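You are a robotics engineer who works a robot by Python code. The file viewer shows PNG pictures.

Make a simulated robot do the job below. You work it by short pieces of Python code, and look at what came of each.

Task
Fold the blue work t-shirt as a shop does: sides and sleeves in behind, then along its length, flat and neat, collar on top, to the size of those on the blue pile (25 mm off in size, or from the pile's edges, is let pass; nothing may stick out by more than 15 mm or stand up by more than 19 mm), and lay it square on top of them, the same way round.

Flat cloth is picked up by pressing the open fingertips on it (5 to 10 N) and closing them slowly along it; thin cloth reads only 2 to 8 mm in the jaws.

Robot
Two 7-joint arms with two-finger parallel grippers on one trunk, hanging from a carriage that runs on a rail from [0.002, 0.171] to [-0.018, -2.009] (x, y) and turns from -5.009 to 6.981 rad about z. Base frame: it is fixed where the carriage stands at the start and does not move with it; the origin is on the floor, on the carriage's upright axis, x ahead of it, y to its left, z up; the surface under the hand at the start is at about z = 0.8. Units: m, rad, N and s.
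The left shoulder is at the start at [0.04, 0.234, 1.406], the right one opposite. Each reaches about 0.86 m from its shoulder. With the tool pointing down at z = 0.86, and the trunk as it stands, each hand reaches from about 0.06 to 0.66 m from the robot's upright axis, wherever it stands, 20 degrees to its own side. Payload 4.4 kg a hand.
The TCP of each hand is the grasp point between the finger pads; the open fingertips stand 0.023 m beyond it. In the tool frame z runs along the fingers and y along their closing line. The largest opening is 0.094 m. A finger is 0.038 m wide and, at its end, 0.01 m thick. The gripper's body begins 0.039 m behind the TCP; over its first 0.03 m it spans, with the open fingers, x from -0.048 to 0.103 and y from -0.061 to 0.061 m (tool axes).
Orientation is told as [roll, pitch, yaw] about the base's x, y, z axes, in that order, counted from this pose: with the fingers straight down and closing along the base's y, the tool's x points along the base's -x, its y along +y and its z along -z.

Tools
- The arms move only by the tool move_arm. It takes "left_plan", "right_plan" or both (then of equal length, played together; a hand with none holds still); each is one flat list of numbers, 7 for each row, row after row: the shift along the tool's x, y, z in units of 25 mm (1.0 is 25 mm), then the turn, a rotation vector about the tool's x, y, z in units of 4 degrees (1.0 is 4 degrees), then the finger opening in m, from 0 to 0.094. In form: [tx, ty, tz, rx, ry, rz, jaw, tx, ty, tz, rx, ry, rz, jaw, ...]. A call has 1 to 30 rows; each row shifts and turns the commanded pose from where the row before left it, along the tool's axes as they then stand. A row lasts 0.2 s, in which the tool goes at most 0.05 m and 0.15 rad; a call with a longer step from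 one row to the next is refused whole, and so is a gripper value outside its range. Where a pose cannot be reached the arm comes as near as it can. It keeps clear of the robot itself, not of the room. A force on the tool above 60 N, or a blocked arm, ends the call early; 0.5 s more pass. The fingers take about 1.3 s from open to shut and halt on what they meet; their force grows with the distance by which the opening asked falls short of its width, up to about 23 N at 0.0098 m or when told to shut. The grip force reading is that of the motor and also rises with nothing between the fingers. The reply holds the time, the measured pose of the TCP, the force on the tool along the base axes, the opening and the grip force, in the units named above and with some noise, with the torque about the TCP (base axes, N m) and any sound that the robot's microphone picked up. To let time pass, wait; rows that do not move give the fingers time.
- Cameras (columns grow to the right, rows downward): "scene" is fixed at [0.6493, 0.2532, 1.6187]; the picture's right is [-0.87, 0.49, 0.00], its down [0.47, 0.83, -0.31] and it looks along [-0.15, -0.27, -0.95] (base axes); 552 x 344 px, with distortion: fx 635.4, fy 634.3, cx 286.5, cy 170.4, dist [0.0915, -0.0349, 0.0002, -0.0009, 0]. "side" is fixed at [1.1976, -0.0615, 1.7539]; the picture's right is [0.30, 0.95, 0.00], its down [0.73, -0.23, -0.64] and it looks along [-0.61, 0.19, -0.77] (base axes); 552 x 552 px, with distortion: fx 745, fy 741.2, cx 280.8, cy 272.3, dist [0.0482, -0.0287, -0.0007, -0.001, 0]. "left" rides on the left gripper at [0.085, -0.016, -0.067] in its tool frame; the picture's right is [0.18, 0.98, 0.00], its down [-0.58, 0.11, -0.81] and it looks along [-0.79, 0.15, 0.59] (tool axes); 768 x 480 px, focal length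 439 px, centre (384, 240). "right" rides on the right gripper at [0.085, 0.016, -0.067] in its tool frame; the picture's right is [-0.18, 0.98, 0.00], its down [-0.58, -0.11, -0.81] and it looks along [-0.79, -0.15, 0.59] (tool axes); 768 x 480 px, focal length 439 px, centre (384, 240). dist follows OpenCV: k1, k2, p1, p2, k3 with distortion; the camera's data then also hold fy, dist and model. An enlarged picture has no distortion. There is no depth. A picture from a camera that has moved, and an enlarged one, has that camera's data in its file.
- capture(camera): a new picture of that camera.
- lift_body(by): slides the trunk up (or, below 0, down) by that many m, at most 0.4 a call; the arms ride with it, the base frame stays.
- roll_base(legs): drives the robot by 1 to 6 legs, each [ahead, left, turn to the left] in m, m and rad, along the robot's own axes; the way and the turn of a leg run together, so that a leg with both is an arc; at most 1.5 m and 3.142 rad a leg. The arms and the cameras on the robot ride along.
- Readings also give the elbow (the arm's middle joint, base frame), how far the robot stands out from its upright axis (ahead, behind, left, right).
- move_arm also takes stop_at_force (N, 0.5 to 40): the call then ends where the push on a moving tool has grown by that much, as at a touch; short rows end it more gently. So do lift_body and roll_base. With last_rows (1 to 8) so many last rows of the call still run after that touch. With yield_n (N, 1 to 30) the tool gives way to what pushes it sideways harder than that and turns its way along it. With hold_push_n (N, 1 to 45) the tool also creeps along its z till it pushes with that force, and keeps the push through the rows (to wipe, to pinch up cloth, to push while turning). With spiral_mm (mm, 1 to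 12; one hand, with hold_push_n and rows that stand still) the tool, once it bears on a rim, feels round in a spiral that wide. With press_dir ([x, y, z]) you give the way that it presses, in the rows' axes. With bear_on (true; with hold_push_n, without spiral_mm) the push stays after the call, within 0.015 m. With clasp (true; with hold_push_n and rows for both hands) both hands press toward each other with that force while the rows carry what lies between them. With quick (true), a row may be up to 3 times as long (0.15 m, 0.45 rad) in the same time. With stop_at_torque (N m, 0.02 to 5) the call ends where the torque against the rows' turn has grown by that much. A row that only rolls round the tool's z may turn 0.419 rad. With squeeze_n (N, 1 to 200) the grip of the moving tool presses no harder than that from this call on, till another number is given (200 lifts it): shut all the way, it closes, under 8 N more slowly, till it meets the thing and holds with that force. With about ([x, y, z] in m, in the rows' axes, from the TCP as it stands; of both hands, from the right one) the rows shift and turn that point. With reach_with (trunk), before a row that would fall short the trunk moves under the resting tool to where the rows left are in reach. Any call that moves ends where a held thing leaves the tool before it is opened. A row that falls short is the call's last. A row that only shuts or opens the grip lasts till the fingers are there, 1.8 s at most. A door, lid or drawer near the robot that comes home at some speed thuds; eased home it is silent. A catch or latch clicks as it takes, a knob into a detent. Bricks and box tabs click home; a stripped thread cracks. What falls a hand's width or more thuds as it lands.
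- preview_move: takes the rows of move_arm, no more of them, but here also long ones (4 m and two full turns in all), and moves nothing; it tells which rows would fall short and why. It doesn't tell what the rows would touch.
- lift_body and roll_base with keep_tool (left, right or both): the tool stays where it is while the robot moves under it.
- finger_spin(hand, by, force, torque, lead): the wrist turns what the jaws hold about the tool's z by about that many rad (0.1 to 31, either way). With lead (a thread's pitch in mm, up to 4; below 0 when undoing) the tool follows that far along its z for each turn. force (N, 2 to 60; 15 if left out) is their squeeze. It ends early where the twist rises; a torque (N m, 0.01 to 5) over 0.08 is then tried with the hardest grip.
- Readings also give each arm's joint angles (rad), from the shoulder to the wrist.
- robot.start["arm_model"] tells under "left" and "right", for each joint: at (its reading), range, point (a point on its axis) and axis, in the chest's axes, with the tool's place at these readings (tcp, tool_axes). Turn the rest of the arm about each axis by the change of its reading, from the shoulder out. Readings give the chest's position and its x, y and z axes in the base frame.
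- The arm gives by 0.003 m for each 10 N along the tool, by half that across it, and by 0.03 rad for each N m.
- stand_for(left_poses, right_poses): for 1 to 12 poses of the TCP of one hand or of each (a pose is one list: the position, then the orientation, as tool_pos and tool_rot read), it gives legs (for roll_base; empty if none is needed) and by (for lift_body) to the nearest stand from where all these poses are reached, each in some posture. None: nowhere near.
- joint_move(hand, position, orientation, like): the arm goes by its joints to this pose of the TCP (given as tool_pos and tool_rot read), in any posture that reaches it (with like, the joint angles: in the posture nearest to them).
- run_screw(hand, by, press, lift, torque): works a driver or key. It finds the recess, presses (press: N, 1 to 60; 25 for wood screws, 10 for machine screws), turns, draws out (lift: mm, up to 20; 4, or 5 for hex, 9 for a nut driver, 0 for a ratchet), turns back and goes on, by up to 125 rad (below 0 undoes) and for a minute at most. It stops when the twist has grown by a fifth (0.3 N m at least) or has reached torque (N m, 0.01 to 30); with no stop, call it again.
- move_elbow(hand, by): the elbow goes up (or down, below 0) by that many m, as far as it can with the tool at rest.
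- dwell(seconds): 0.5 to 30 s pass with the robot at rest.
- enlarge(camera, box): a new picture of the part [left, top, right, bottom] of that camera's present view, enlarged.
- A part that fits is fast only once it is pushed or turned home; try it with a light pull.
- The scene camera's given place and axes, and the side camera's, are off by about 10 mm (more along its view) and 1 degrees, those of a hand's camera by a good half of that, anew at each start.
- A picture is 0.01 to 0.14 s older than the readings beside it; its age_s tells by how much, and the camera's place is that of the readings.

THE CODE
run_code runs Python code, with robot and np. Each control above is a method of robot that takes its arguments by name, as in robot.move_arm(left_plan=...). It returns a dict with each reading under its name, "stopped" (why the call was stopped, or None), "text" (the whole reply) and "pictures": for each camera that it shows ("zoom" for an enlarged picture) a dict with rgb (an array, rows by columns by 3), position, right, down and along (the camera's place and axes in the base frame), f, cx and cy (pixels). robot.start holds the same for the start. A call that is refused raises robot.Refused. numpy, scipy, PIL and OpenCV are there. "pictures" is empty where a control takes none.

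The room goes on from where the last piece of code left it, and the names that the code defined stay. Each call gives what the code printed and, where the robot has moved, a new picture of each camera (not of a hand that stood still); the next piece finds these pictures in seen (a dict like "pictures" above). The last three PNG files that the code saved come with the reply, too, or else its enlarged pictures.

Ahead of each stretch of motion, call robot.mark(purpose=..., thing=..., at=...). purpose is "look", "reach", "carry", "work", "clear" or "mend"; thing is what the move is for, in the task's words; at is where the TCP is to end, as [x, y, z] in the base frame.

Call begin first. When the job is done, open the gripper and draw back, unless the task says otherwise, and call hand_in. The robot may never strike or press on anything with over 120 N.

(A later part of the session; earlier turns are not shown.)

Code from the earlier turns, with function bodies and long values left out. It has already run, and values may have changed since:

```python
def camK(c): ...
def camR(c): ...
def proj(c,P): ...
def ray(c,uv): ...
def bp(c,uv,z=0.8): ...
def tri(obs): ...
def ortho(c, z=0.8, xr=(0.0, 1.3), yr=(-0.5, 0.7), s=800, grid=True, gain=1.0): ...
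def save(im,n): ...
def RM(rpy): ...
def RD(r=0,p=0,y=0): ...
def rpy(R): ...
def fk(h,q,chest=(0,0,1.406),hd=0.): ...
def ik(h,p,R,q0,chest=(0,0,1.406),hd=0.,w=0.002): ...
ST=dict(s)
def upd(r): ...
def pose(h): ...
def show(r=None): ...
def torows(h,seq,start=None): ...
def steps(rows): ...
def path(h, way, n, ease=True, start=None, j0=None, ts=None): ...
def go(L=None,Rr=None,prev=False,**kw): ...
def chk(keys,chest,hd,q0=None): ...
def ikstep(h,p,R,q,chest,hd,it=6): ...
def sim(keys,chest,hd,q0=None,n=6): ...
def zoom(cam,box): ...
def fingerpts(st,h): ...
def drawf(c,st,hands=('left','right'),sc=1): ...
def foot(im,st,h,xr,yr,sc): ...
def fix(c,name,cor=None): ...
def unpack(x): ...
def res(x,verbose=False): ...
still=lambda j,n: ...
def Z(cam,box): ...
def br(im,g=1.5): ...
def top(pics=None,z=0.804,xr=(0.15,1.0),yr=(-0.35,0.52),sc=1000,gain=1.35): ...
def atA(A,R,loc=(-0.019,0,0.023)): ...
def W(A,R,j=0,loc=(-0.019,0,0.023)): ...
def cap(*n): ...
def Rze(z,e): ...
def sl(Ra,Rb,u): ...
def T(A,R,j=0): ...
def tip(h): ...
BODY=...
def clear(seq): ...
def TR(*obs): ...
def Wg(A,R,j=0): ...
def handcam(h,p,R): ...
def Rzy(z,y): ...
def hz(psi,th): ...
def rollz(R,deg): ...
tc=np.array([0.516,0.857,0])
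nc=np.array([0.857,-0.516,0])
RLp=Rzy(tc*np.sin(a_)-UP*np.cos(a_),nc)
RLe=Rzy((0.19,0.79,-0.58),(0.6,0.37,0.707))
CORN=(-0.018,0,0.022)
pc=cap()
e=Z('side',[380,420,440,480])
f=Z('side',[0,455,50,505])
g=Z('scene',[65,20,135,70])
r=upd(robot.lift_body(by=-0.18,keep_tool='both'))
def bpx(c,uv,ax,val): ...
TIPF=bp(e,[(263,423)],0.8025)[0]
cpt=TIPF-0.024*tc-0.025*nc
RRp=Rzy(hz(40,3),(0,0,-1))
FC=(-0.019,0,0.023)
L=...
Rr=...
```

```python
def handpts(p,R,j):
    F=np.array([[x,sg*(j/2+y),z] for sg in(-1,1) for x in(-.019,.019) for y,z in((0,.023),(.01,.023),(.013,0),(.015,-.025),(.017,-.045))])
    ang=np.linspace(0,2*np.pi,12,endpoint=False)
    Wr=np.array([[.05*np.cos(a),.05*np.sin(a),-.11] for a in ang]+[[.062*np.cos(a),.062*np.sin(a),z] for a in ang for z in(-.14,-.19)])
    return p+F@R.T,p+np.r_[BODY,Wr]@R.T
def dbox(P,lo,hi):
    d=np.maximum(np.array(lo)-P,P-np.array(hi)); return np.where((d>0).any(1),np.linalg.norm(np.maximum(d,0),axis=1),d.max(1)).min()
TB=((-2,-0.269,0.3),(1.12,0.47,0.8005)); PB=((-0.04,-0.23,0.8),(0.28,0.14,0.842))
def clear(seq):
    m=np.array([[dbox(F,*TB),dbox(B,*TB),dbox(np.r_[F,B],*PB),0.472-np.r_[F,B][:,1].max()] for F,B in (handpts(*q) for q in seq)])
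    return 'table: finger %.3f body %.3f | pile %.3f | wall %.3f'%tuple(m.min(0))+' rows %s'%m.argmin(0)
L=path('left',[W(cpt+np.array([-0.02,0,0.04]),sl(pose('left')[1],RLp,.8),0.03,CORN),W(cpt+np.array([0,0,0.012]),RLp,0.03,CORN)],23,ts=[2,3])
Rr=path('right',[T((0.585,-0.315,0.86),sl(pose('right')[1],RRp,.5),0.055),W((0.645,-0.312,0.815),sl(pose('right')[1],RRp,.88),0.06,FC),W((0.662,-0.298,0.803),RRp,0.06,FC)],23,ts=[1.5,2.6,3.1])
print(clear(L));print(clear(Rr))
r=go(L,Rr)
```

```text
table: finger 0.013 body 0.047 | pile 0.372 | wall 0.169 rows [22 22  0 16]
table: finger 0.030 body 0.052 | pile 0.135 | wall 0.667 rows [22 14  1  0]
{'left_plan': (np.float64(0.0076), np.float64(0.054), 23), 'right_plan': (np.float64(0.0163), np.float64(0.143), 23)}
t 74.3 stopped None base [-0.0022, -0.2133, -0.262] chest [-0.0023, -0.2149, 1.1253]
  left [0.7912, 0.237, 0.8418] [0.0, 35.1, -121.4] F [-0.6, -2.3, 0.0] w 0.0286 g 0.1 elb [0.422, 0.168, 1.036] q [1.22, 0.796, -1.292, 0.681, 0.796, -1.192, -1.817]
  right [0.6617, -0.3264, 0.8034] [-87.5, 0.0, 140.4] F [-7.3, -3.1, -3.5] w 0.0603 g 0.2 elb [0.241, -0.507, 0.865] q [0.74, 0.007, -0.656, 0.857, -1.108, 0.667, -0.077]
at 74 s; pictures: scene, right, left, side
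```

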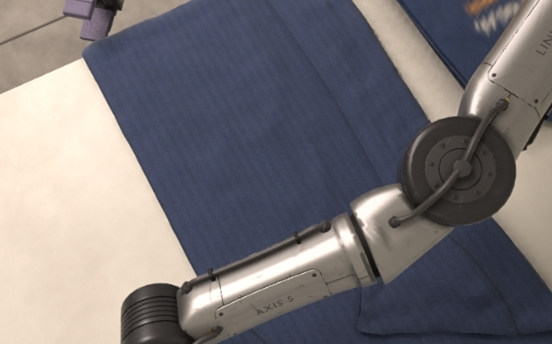

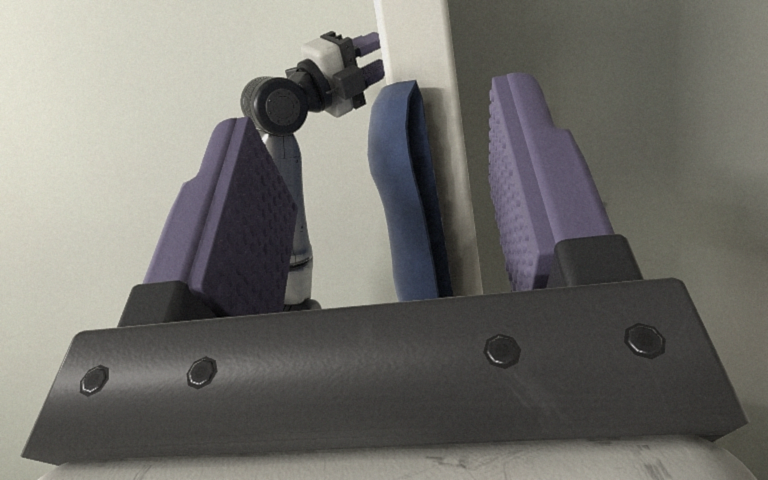

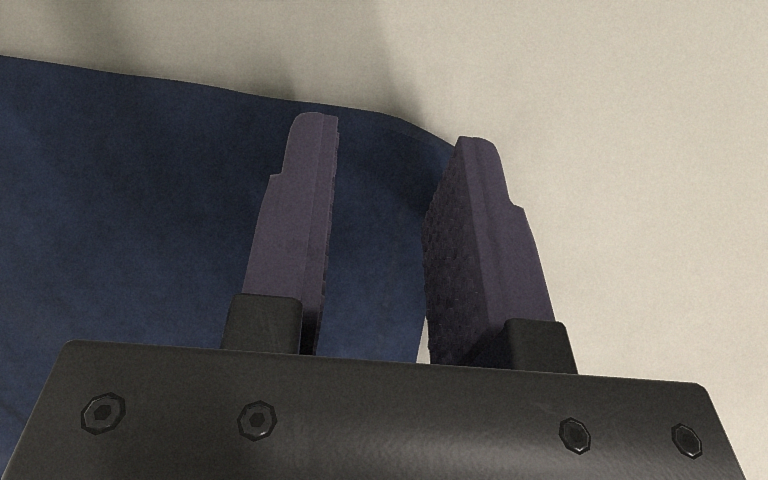

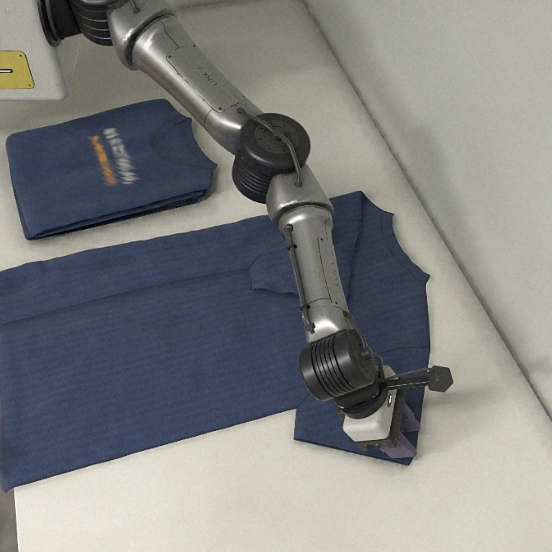

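```python
cr=fix(seen['right'],'right');cl=fix(seen['left'],'left')
print('corner',TR((cr,(416,81)),(f,(74,424))))
print('table face',bpx(cr,[(381,0),(387,80),(445,0),(483,290)],1,-0.269).round(4))
xr,yr=(0.72,0.87),(0.15,0.32)
a=foot(ortho(cl,0.8035,xr,yr,4000,gain=1.4),ST,'left',xr,yr,4000)
b=foot(ortho(e,0.8035,xr,yr,4000,gain=1.4),ST,'left',xr,yr,4000)
save(np.hstack([a,b]),'a.png')
g2=Z('scene',[60,0,150,60]); save(drawf(g2,ST),'c.png')
print(fingerpts(ST,'left')[:,:4].round(4))
```

```text
corner ([0.6969, -0.2825, 0.7903], [[-0.2, 0.5], [0.1, 1.7]])
table face [[ 0.7263 -0.269   0.798 ]
 [ 0.7005 -0.269   0.8002]
 [ 0.7222 -0.269   0.7767]
 [ 0.617  -0.269   0.776 ]]
[[[0.7778 0.2425 0.8121]
  [0.794  0.269  0.8339]
  [0.7855 0.2742 0.8339]
  [0.7693 0.2477 0.8121]]

 [[0.8022 0.2276 0.8121]
  [0.8184 0.2541 0.8339]
  [0.8269 0.2489 0.8339]
  [0.8107 0.2224 0.8121]]]
at 74 s; pictures: a.png, c.png
```

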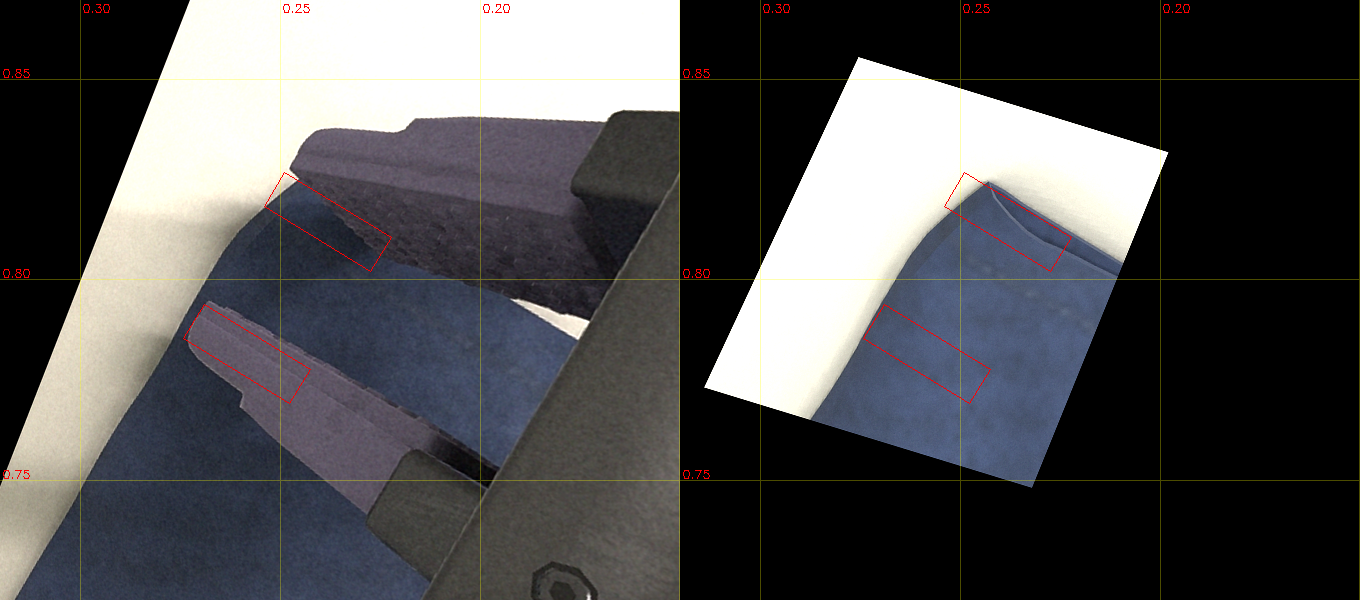

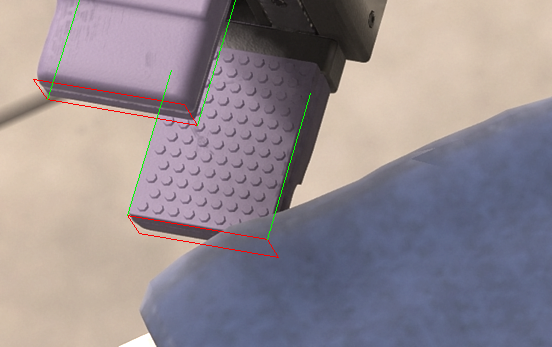

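```python
cpt2=cpt-0.002*nc+np.array([0,0,0.003])
L=path('left',[W(cpt2,RLp,0.03,CORN)],5,j0=0.03); L+=[L[-1]]*7
Rr=path('right',[W((0.668,-0.2712,0.803),RRp,0.06,FC)],5,j0=0.06)
Rr+=[(Rr[-1][0],RRp,j) for j in(0.05,0.04,0.03,0.02,0.012,0,0)]
print(clear(L));print(clear(Rr))
r=go(L,Rr)
Rl=pose('left')[1]; pd=[float(v) for v in Rl.T@np.array([0,0,-1.])]
lp=still(0.03,4)
sh=Rl.T@(-nc)*0.0033/0.025
for j in(0.025,0.02,0.016,0.012): lp+=[float(sh[0]),float(sh[1]),float(sh[2]),0,0,0,j]
lp+=still(0,4)
r=upd(robot.move_arm(left_plan=lp,hold_push_n=7,press_dir=pd)); show(r)
```

```text
table: finger 0.004 body 0.038 | pile 0.416 | wall 0.168 rows [4 4 4 4]
table: finger 0.002 body 0.032 | pile 0.281 | wall 0.742 rows [9 4 5 4]
{'left_plan': (np.float64(0.002), np.float64(0.002), 12), 'right_plan': (np.float64(0.0065), np.float64(0.003), 12)}
t 88.3 stopped None base [-0.0022, -0.2133, -0.262] chest [-0.0023, -0.2151, 1.1253]
  left [0.7904, 0.2381, 0.8341] [0.0, 35.1, -120.9] F [-0.5, -2.0, 1.5] w 0.0286 g 0.1 elb [0.422, 0.165, 1.032] q [1.21, 0.787, -1.29, 0.66, 0.794, -1.178, -1.812]
  right [0.6681, -0.3021, 0.8043] [-86.6, 0.2, 139.8] F [-6.3, -0.9, -4.3] w 0.0029 g 10.0 elb [0.248, -0.491, 0.87] q [0.757, -0.037, -0.679, 0.826, -1.124, 0.621, -0.072]
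t 95.7 stopped None base [-0.0022, -0.2133, -0.262] chest [-0.0018, -0.2148, 1.1253]
  left [0.7803, 0.2447, 0.8318] [0.1, 34.9, -121.0] F [0.0, -1.7, 6.8] w 0.0052 g 3.5 elb [0.412, 0.183, 1.031] q [1.185, 0.84, -1.283, 0.749, 0.796, -1.194, -1.784]
  right [0.6688, -0.3017, 0.8046] [-86.7, 0.2, 139.8] F [-6.0, -0.8, -4.1] w 0.0029 g 9.5 elb [0.248, -0.491, 0.87] q [0.757, -0.037, -0.679, 0.827, -1.124, 0.621, -0.072]
at 96 s; pictures: scene, right, left, side
```

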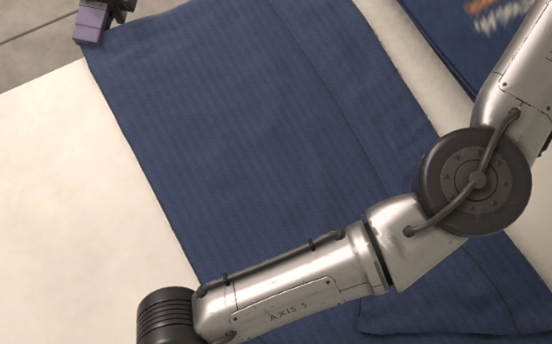

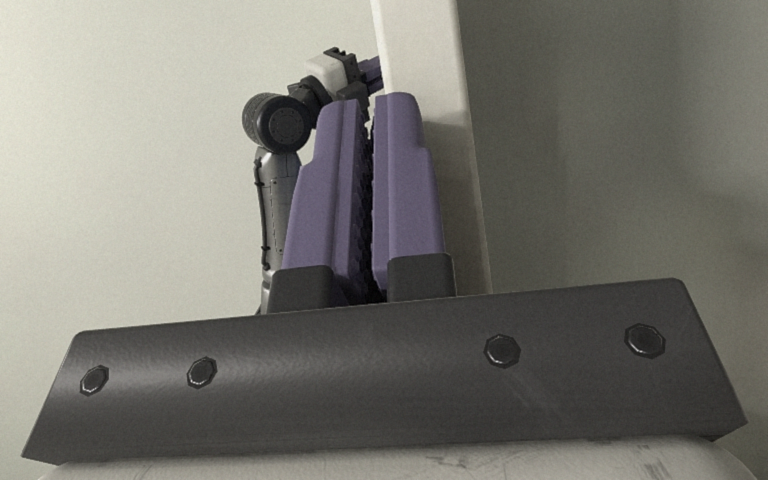

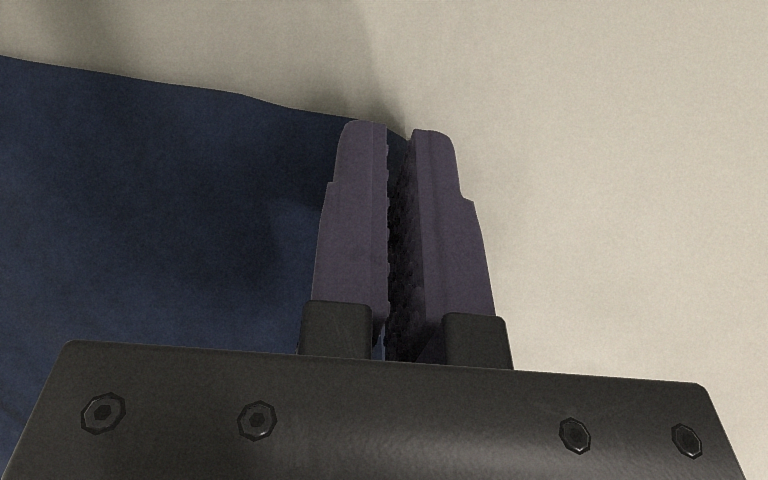

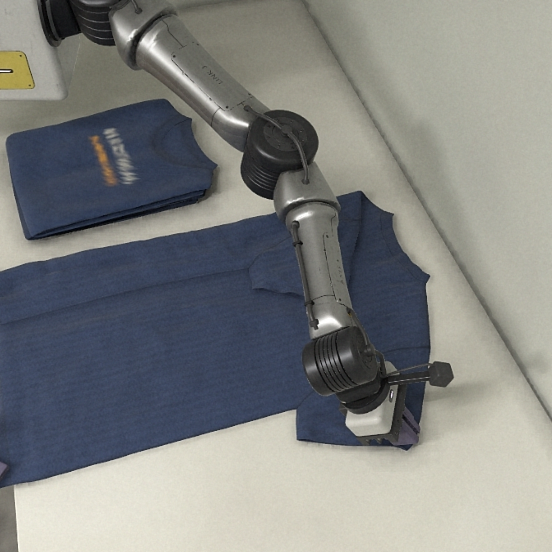

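```python
e2=Z('side',[350,400,430,470]); g2=Z('scene',[60,0,150,70]); n2=Z('side',[330,170,450,300])
save(br(np.hstack([e2['rgb'],n2['rgb']]),1.6),'a.png'); save(br(g2['rgb'],1.3),'c.png')
save(top(xr=(0.25,0.9)),'b.png')
```

```text
at 96 s; pictures: a.png, c.png, b.png
```

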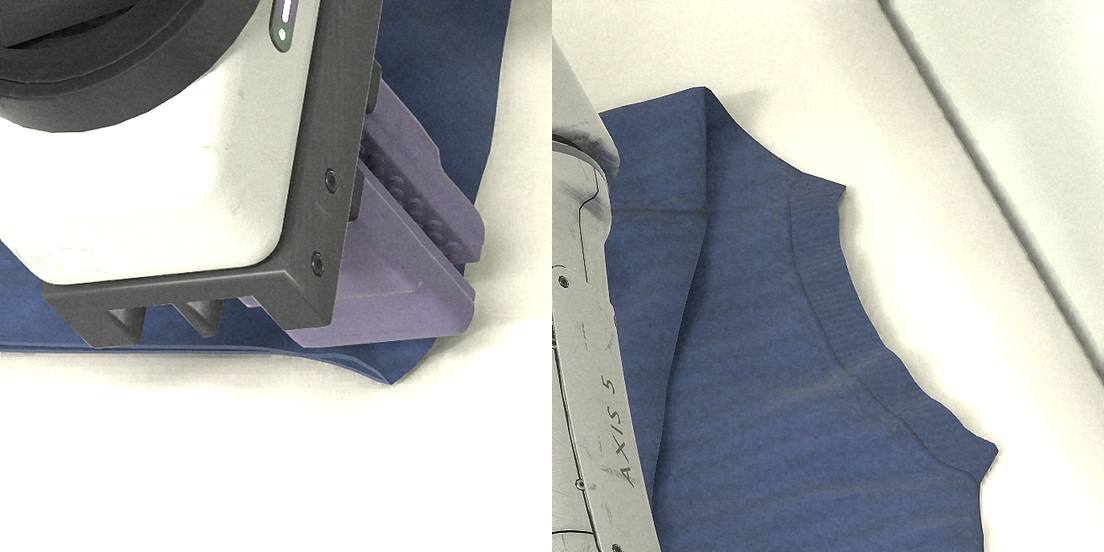

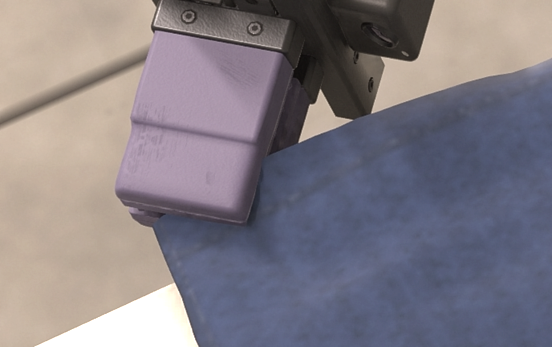

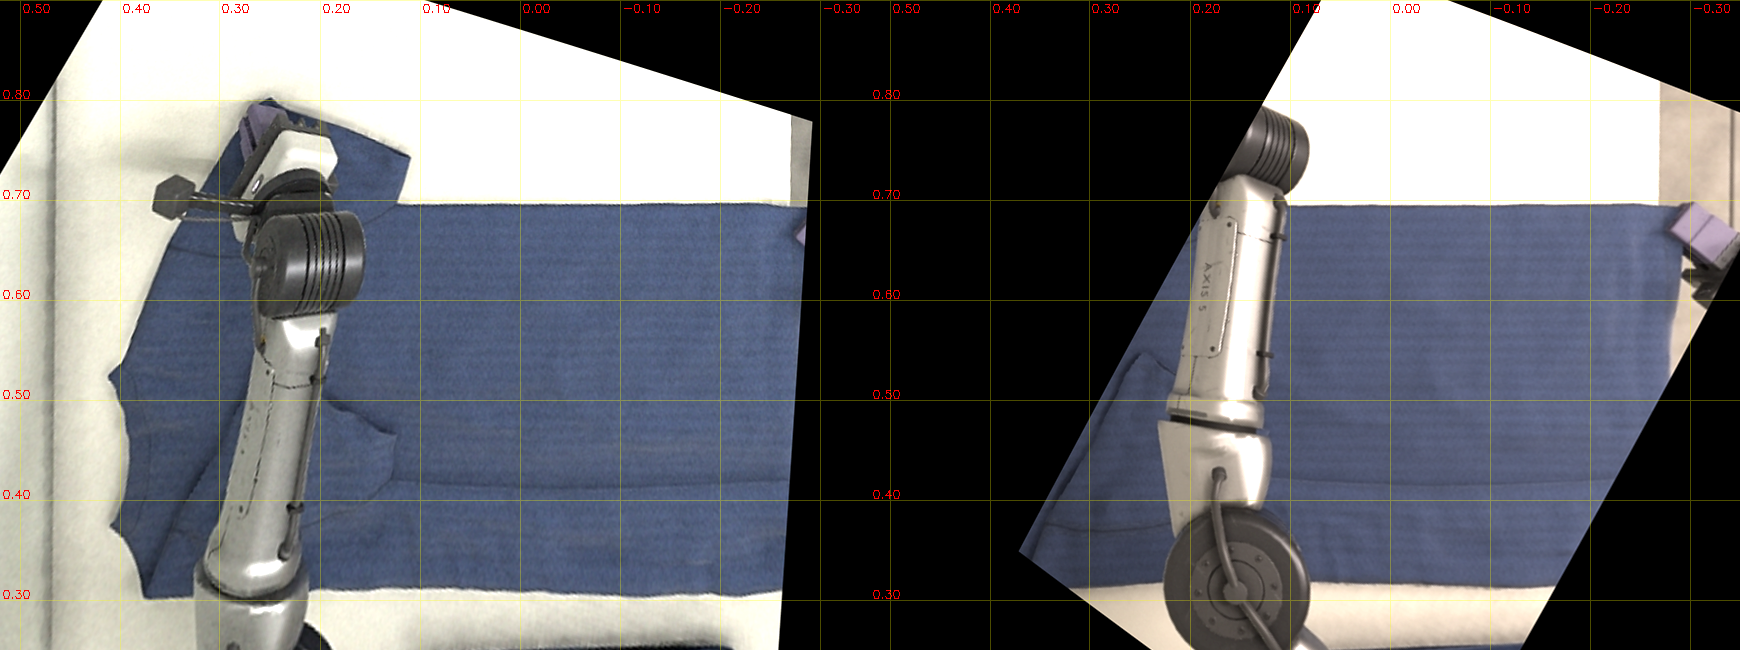

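```python
pR,RRn=pose('right'); pL,RLn=pose('left')
HC=tuple(RRn.T@(np.array([0.693,-0.291,0.8045])-pR)); print(np.round(HC,4))
cl0=pL+RLn@np.array(CORN); print(cl0)
def RRf_(u,psiE=-28):  # flip about y, with the plan angle going from 40 to psiE
    psi=40+(psiE-40)*u; th=3+14*np.sin(np.pi*u)+7*u; a=np.pi*u
    return Rzy(hz(psi,th),(np.sin(a),0,-np.cos(a)))
RLa=sl(RLn,RLe,0.55)
def plan1(psiE):
    kl=[W((0.755,0.243,0.842),sl(RLn,RLa,.15),0,CORN),W((0.70,0.243,0.892),sl(RLn,RLa,.45),0,CORN),W((0.645,0.243,0.94),sl(RLn,RLa,.75),0,CORN),W((0.595,0.243,0.977),RLa,0,CORN)]
    kr=[W((0.692,-0.291,0.808),RRf_(.06,psiE),0,HC),W((0.682,-0.291,0.828),RRf_(.2,psiE),0,HC),W((0.642,-0.291,0.866),RRf_(.36,psiE),0,HC),W((0.595,-0.291,0.897),RRf_(.5,psiE),0,HC)]
    return kl,kr
def plan2(psiE):
    kl=[W((0.545,0.243,0.94),sl(RLa,RLe,.3),0,CORN),W((0.497,0.243,0.897),sl(RLa,RLe,.6),0,CORN),W((0.445,0.243,0.85),sl(RLa,RLe,.9),0,CORN),W((0.415,0.243,0.826),RLe,0,CORN)]
    kr=[W((0.546,-0.291,0.862),RRf_(.66,psiE),0,HC),W((0.505,-0.291,0.829),RRf_(.82,psiE),0,HC),W((0.493,-0.291,0.819),RRf_(.93,psiE),0,HC),W((0.491,-0.291,0.817),RRf_(.96,psiE),0,HC)]
    return kl,kr
for psiE in(-30,-15):
    a1,b1=plan1(psiE);a2,b2=plan2(psiE)
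    print(psiE);p=go(a1+a2,b1+b2,prev=True)
```

```text
[ 0.0116 -0.0012  0.0238]
[0.77921519 0.24280978 0.80345833]
-30
{'left_plan': (np.float64(0.0772), np.float64(0.219), 8), 'right_plan': (np.float64(0.0519), np.float64(0.669), 8)}
right hand would fall short: row 8 (row 8: joint 7 at its end (1 is at the shoulder); short by 0.001 m and 0.07 rad; another posture of the arm reaches the last pose; with reach_with the robot looks for a place from which the rows are in reach)
-15
{'left_plan': (np.float64(0.0772), np.float64(0.219), 8), 'right_plan': (np.float64(0.0526), np.float64(0.672), 8)}
every row is in reach
at 96 s; pictures: scene, side
```

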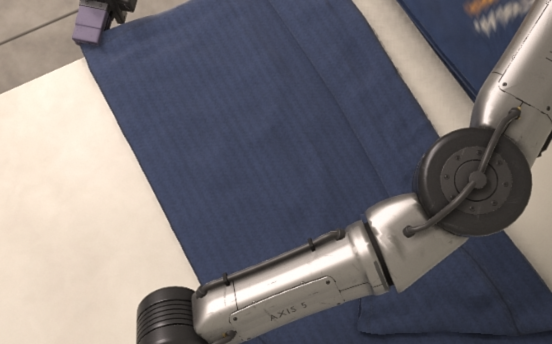

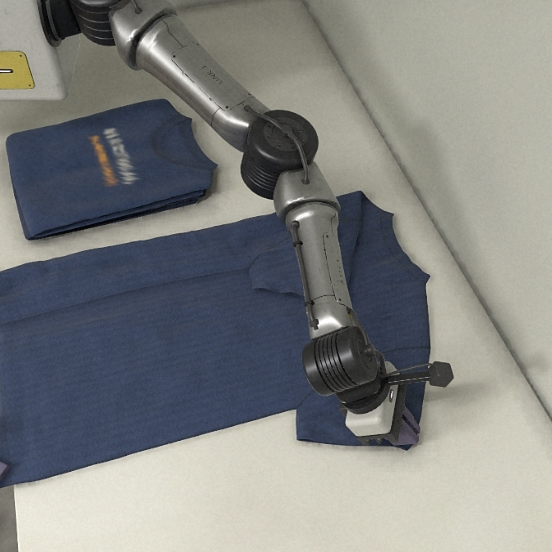

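```python
def RRf_(u,psiE=-24):
    psi=40+(psiE-40)*u; th=3-20*np.sin(np.pi*u)+7*u; a=np.pi*u
    return Rzy(hz(psi,th),(np.sin(a),0,-np.cos(a)))
a1,b1=plan1(-24);a2,b2=plan2(-24)
ts=[0.7,1.7,2.7,3.7]
L=path('left',a1,16,j0=0,ts=ts,ease=False);Rr=path('right',b1,16,j0=0,ts=ts,ease=False)
L2=path('left',a2,16,j0=0,ts=[1,2,3,3.7],ease=False,start=L[-1][:2]);R2=path('right',b2,16,j0=0,ts=[1,2,3,3.7],ease=False,start=Rr[-1][:2])
print(clear(L+L2));print(clear(Rr+R2))
p=go((L+L2)[1::2],(Rr+R2)[1::2],prev=True)
print(steps(torows('right',Rr)),steps(torows('right',R2,Rr[-1][:2])))
if 'every row' in p['text']:
    robot.mark(purpose='work',thing='far side and sleeve of the blue work t-shirt: fold over',at=[float(v) for v in L2[-1][0]])
    r=go(L,Rr)
```

```text
table: finger 0.014 body 0.020 | pile 0.058 | wall 0.162 rows [ 0 31 31  0]
table: finger 0.004 body 0.035 | pile 0.214 | wall 0.744 rows [ 0  0 24  0]
{'left_plan': (np.float64(0.0364), np.float64(0.101), 16), 'right_plan': (np.float64(0.0246), np.float64(0.252), 16)}
every row is in reach
(np.float64(0.0124), np.float64(0.12), 16) (np.float64(0.0125), np.float64(0.126), 16)
{'left_plan': (np.float64(0.0185), np.float64(0.051), 16), 'right_plan': (np.float64(0.0124), np.float64(0.12), 16)}
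t 99.4 stopped None base [-0.0022, -0.2133, -0.262] chest [-0.0023, -0.2151, 1.1253]
  left [0.5819, 0.2415, 1.0007] [31.7, 37.1, -68.6] F [0.6, -1.1, 1.2] w 0.0049 g 3.4 elb [0.273, 0.332, 1.102] q [1.138, 1.417, -1.129, 1.916, 0.71, -1.831, -0.763]
  right [0.5925, -0.3116, 0.879] [-171.0, 76.0, 91.1] F [-9.0, -1.4, -1.6] w 0.0029 g 9.3 elb [0.246, -0.497, 0.869] q [0.742, -0.035, -0.475, 0.881, -1.031, 1.316, -1.59]
at 100 s; pictures: scene, right, left, side
```

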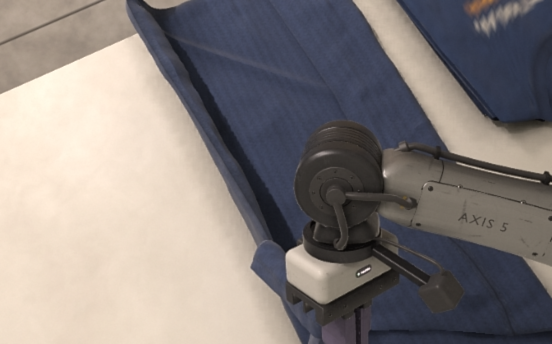

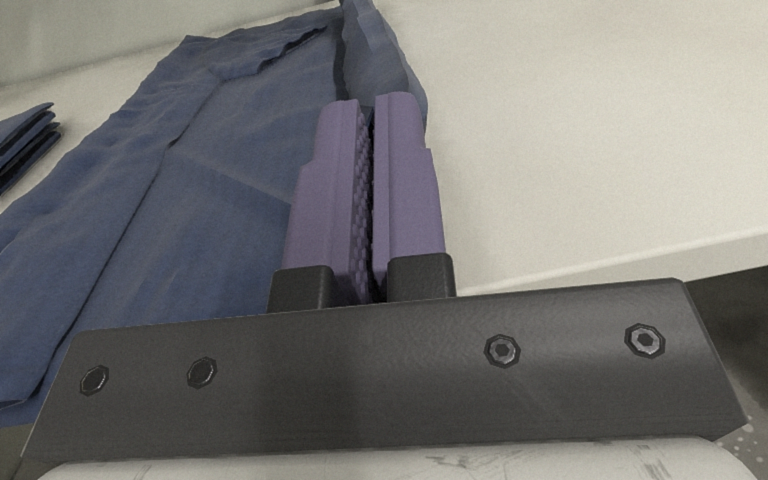

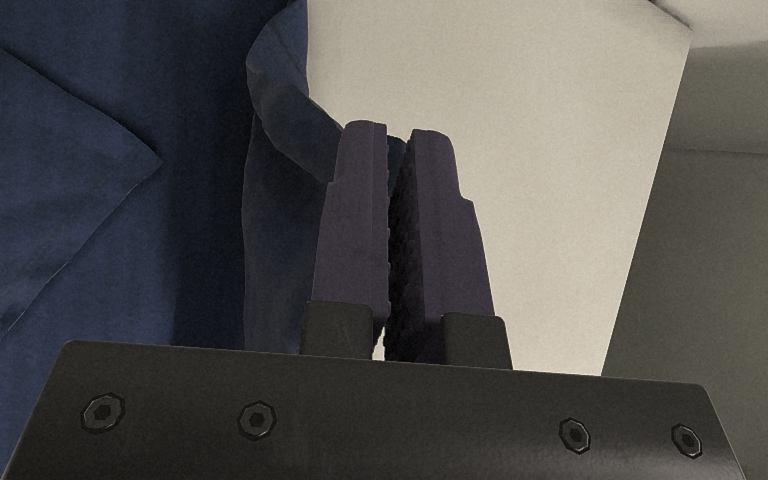

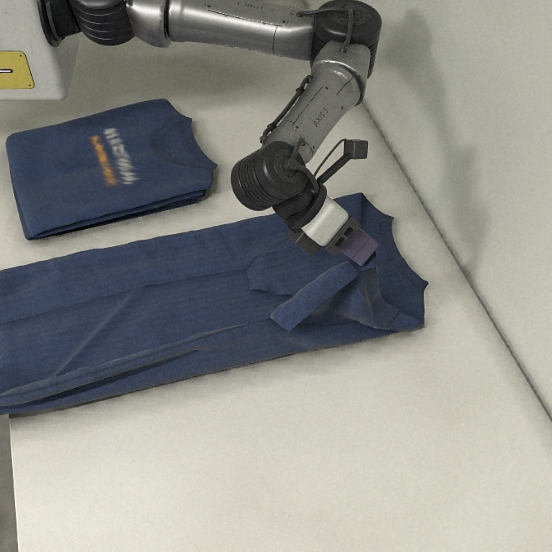

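```python
a2,b2=plan2(-24)
b2=[(p_+np.array([0,0.003,0]),R_,j_) for p_,R_,j_ in b2]
L2=path('left',a2,17,j0=0,ts=[1,2,3,3.8],ease=False);R2=path('right',b2,17,j0=0,ts=[1,2,3,3.8],ease=False)
r=go(L2,R2)
save(top(cap(),xr=(0.2,0.75)),'b.png')
```

```text
{'left_plan': (np.float64(0.0173), np.float64(0.04), 17), 'right_plan': (np.float64(0.0118), np.float64(0.122), 17)}
t 104.9 stopped None base [-0.0022, -0.2133, -0.262] chest [-0.0023, -0.2152, 1.1271]
  left [0.3968, 0.2339, 0.846] [50.6, 23.9, -31.9] F [-1.5, 0.6, -0.4] w 0.0049 g 3.0 elb [0.225, 0.353, 1.101] q [0.723, 1.546, -1.4, 2.307, 0.51, -1.888, 0.438]
  right [0.5106, -0.3062, 0.8199] [83.2, 8.1, 19.9] F [-6.9, -1.4, 0.0] w 0.0029 g 9.8 elb [0.242, -0.471, 0.863] q [0.703, -0.11, -0.325, 0.888, -1.56, 1.878, -3.016]
at 105 s; pictures: scene, right, left, side, b.png
```

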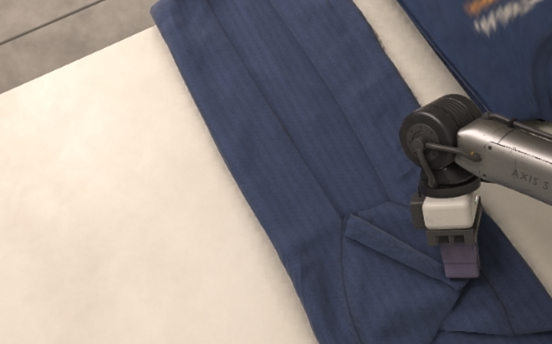

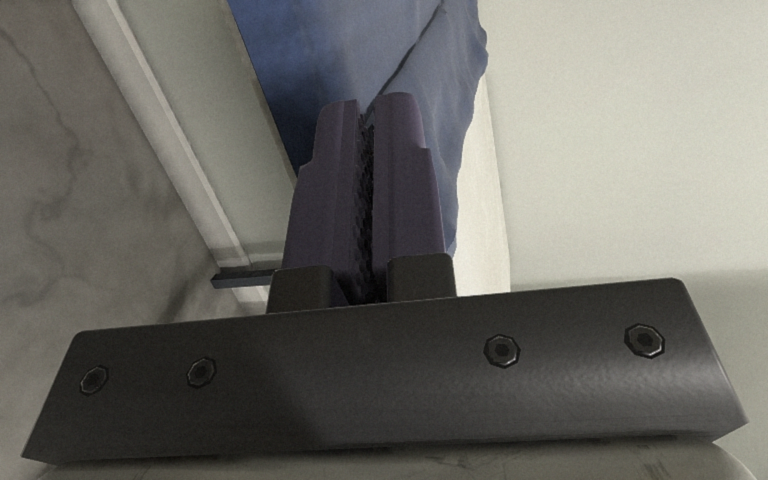

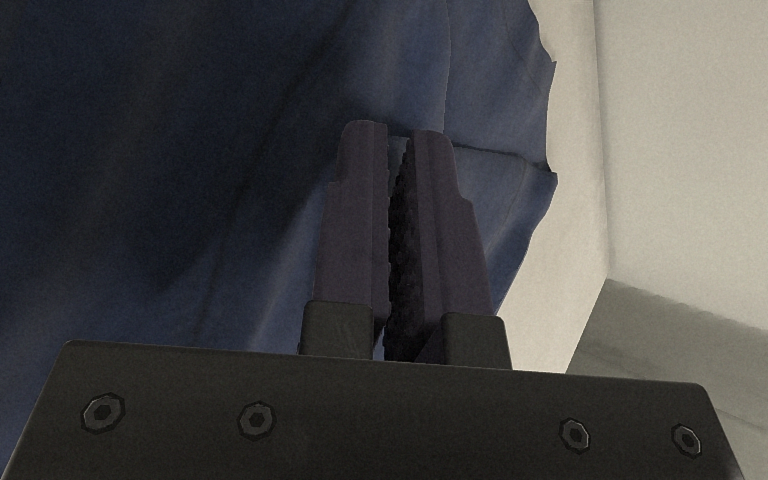

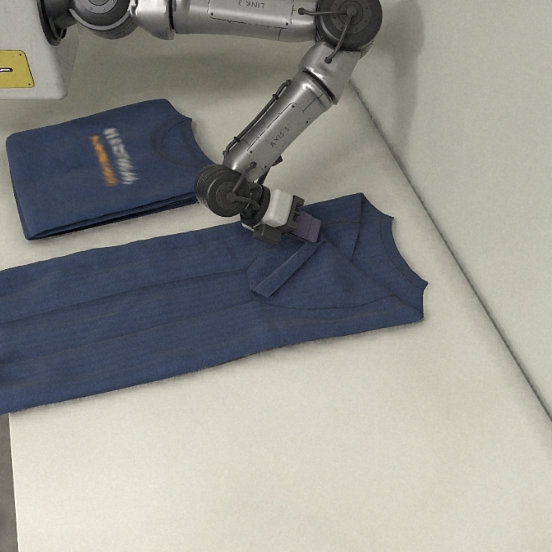

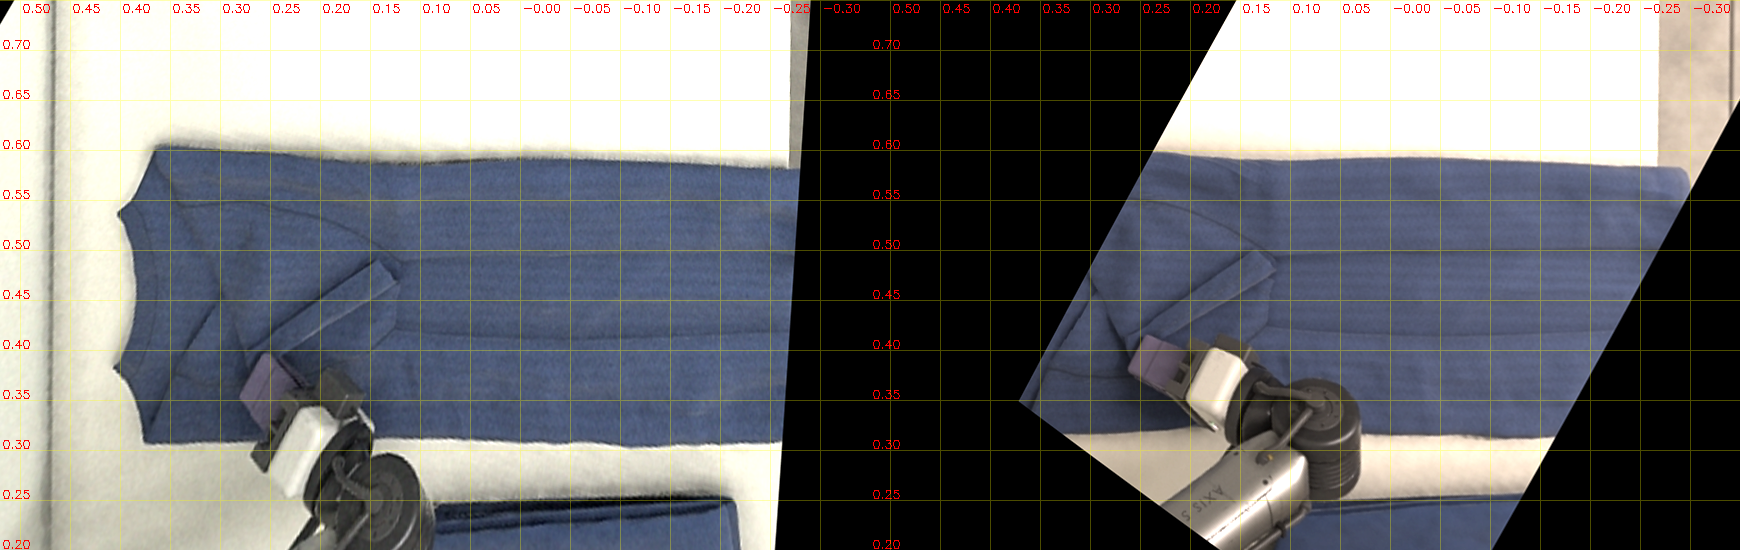

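```python
L=path('left',[W((0.394,0.23,0.824),RLe,0,CORN)],5,j0=0)
r=go(L)
save(top(cap(),xr=(0.2,0.75)),'b.png')
```

```text
{'left_plan': (np.float64(0.0061), np.float64(0.0), 5)}
t 106.7 stopped None base [-0.0022, -0.2133, -0.262] chest [-0.0023, -0.2151, 1.1271]
  left [0.3755, 0.2216, 0.8436] [50.6, 23.9, -31.9] F [1.9, 0.5, -1.9] w 0.0049 g 2.8 elb [0.225, 0.353, 1.097] q [0.695, 1.538, -1.415, 2.368, 0.499, -1.934, 0.501]
  right [0.5106, -0.3062, 0.8199] [83.2, 8.1, 19.9] F [-7.0, -1.3, 0.0] w 0.0029 g 9.6 elb [0.242, -0.471, 0.863] q [0.703, -0.11, -0.325, 0.89, -1.56, 1.878, -3.016]
at 107 s; pictures: scene, left, side, b.png
```

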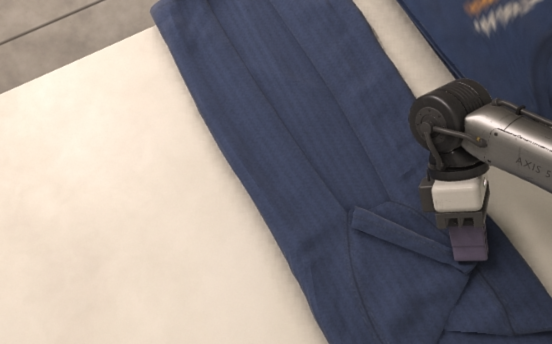

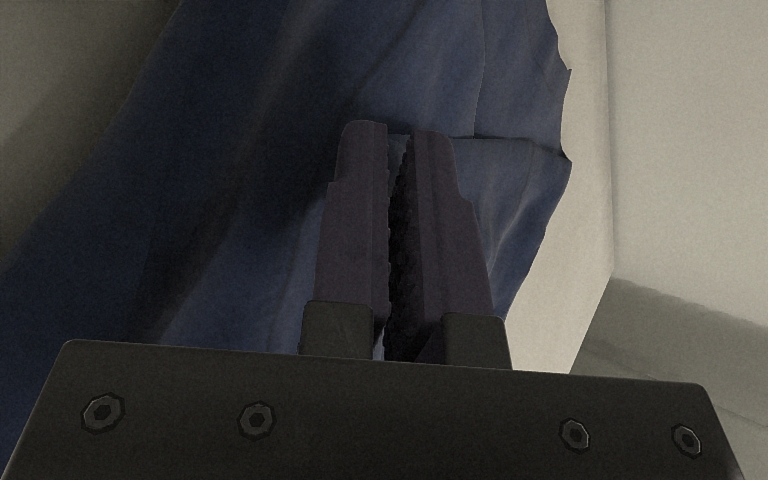

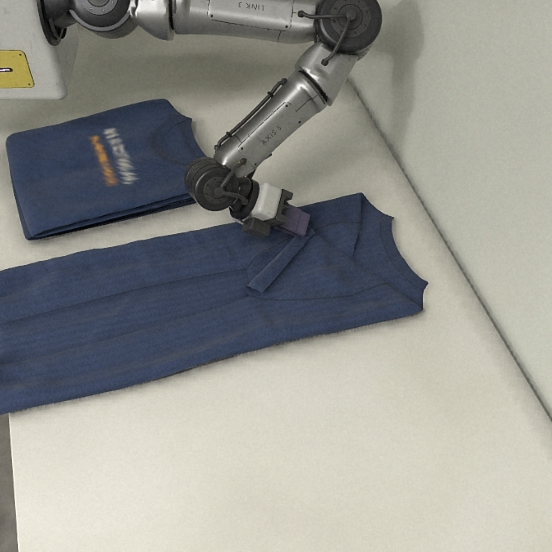

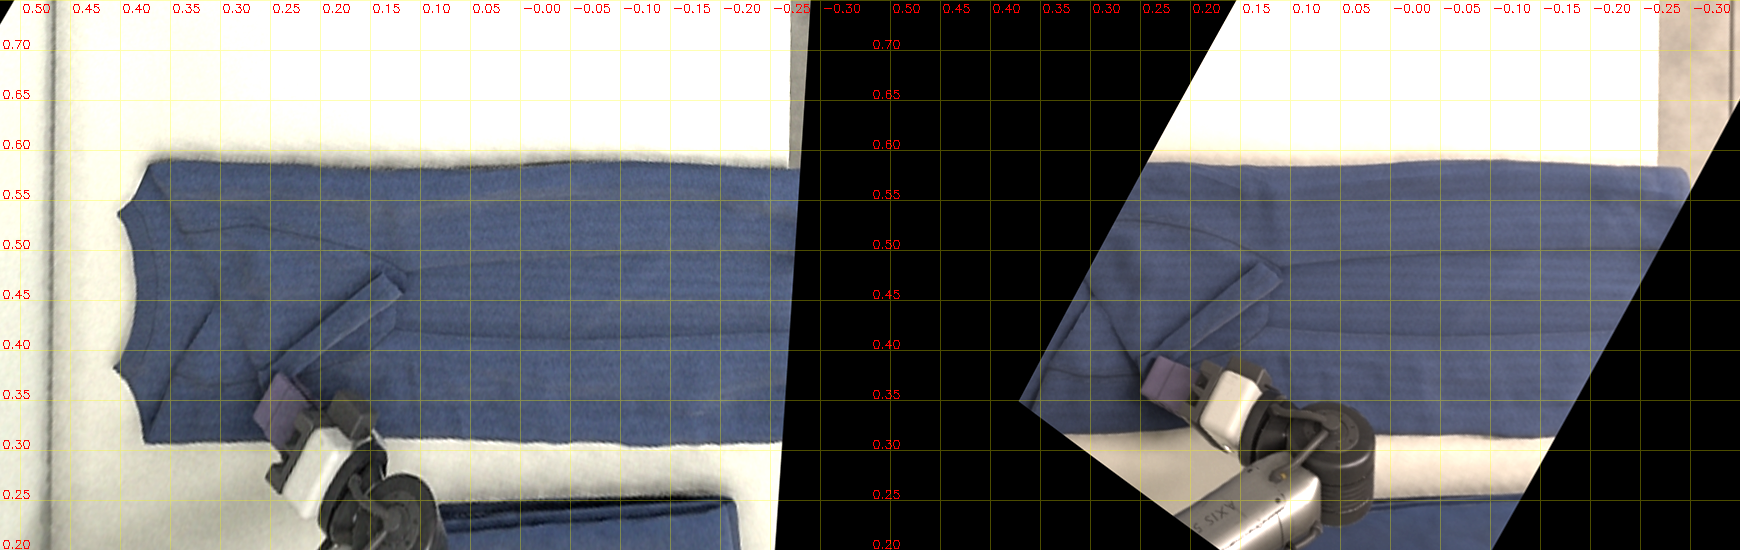

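```python
robot.mark(purpose='clear',thing='far side of the blue work t-shirt',at=[0.35,0.17,0.93])
pL,RLn=pose('left');pR,RRn=pose('right')
L=[(pL+np.array([-0.002,0,0.001]),RLn,0.016)]*2
L+=path('left',[(pL+np.array([-0.025,-0.012,0.008]),RLn,0.02),(pL+np.array([-0.03,-0.04,0.05]),RLn,0.03),(pL+np.array([0.02,-0.1,0.085]),RLn,0.04)],9,start=L[-1][:2],j0=0.016)
Rr=[(pR+np.array([0,-0.001,0.002]),RRn,0.014)]*2
Rr+=path('right',[(pR+np.array([0.003,-0.03,0.004]),RRn,0.018),(pR+np.array([0.005,-0.07,0.03]),rollz(RRn,3),0.03),(pR+np.array([0.005,-0.10,0.08]),rollz(RRn,6),0.04)],9,start=Rr[-1][:2],j0=0.014)
print(clear(L));print(clear(Rr))
p=go(L,Rr,prev=True)
if 'every row' in p['text']:
    r=go(L,Rr); save(top(cap(),xr=(0.2,0.75)),'b.png')
```

```text
table: finger 0.010 body 0.019 | pile 0.030 | wall 0.216 rows [0 0 4 0]
table: finger 0.013 body 0.061 | pile 0.213 | wall 0.749 rows [0 0 0 0]
{'left_plan': (np.float64(0.0245), np.float64(0.0), 11), 'right_plan': (np.float64(0.0192), np.float64(0.021), 11)}
left hand would fall short: row 5, 6, 7 (row 5: joint 4, 6 at its end (1 is at the shoulder); short by 0.013 m and 0.0 rad; another posture of the arm reaches the last pose; with reach_with the robot looks for a place from which the rows are in reach)
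at 107 s; pictures: scene, side
```

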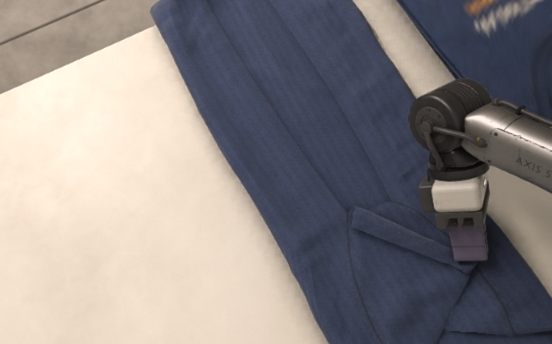

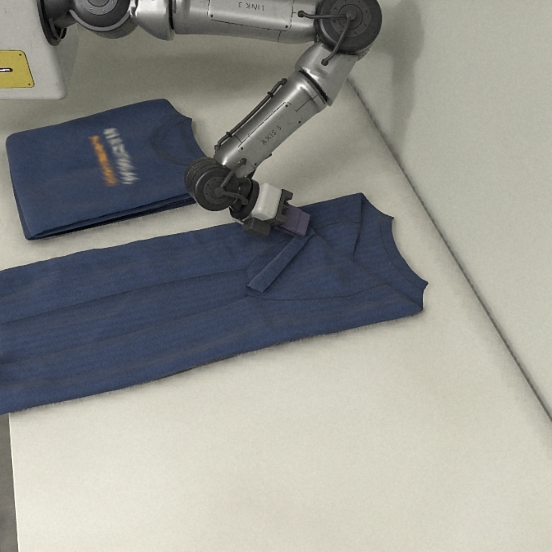

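```python
tl=tip('left'); Rs=RD(30,12,-20)
L=[(pL+np.array([-0.002,0,0.001]),RLn,0.016)]*2
L+=path('left',[T(tl+np.array([-0.022,-0.004,0.004]),sl(RLn,Rs,.35),0.018),T(tl+np.array([-0.02,-0.01,0.035]),sl(RLn,Rs,.8),0.03),T(tl+np.array([0.02,-0.03,0.06]),Rs,0.04)],9,start=L[-1][:2],j0=0.016)
print(clear(L))
p=go(L,Rr,prev=True)
if 'every row' in p['text']:
    r=go(L,Rr); save(top(cap(),xr=(0.2,0.75)),'b.png')
```

```text
table: finger 0.010 body 0.019 | pile 0.037 | wall 0.216 rows [0 0 2 0]
{'left_plan': (np.float64(0.0211), np.float64(0.078), 11), 'right_plan': (np.float64(0.0192), np.float64(0.021), 11)}
every row is in reach
{'left_plan': (np.float64(0.0211), np.float64(0.078), 11), 'right_plan': (np.float64(0.0192), np.float64(0.021), 11)}
t 109.4 stopped None base [-0.0022, -0.2133, -0.262] chest [-0.0023, -0.215, 1.1261]
  left [0.4, 0.1979, 0.911] [30.0, 12.1, -20.3] F [-0.9, -0.1, -2.7] w 0.04 g 0.2 elb [0.205, 0.361, 1.131] q [0.988, 1.637, -1.288, 2.349, 1.084, -1.808, 0.593]
  right [0.5156, -0.4061, 0.9006] [82.9, 14.1, 19.3] F [-5.7, 0.7, -1.7] w 0.0403 g 0.0 elb [0.247, -0.569, 0.896] q [0.833, 0.154, -0.517, 1.025, -1.168, 1.868, -2.763]
at 109 s; pictures: scene, right, left, side, b.png
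```

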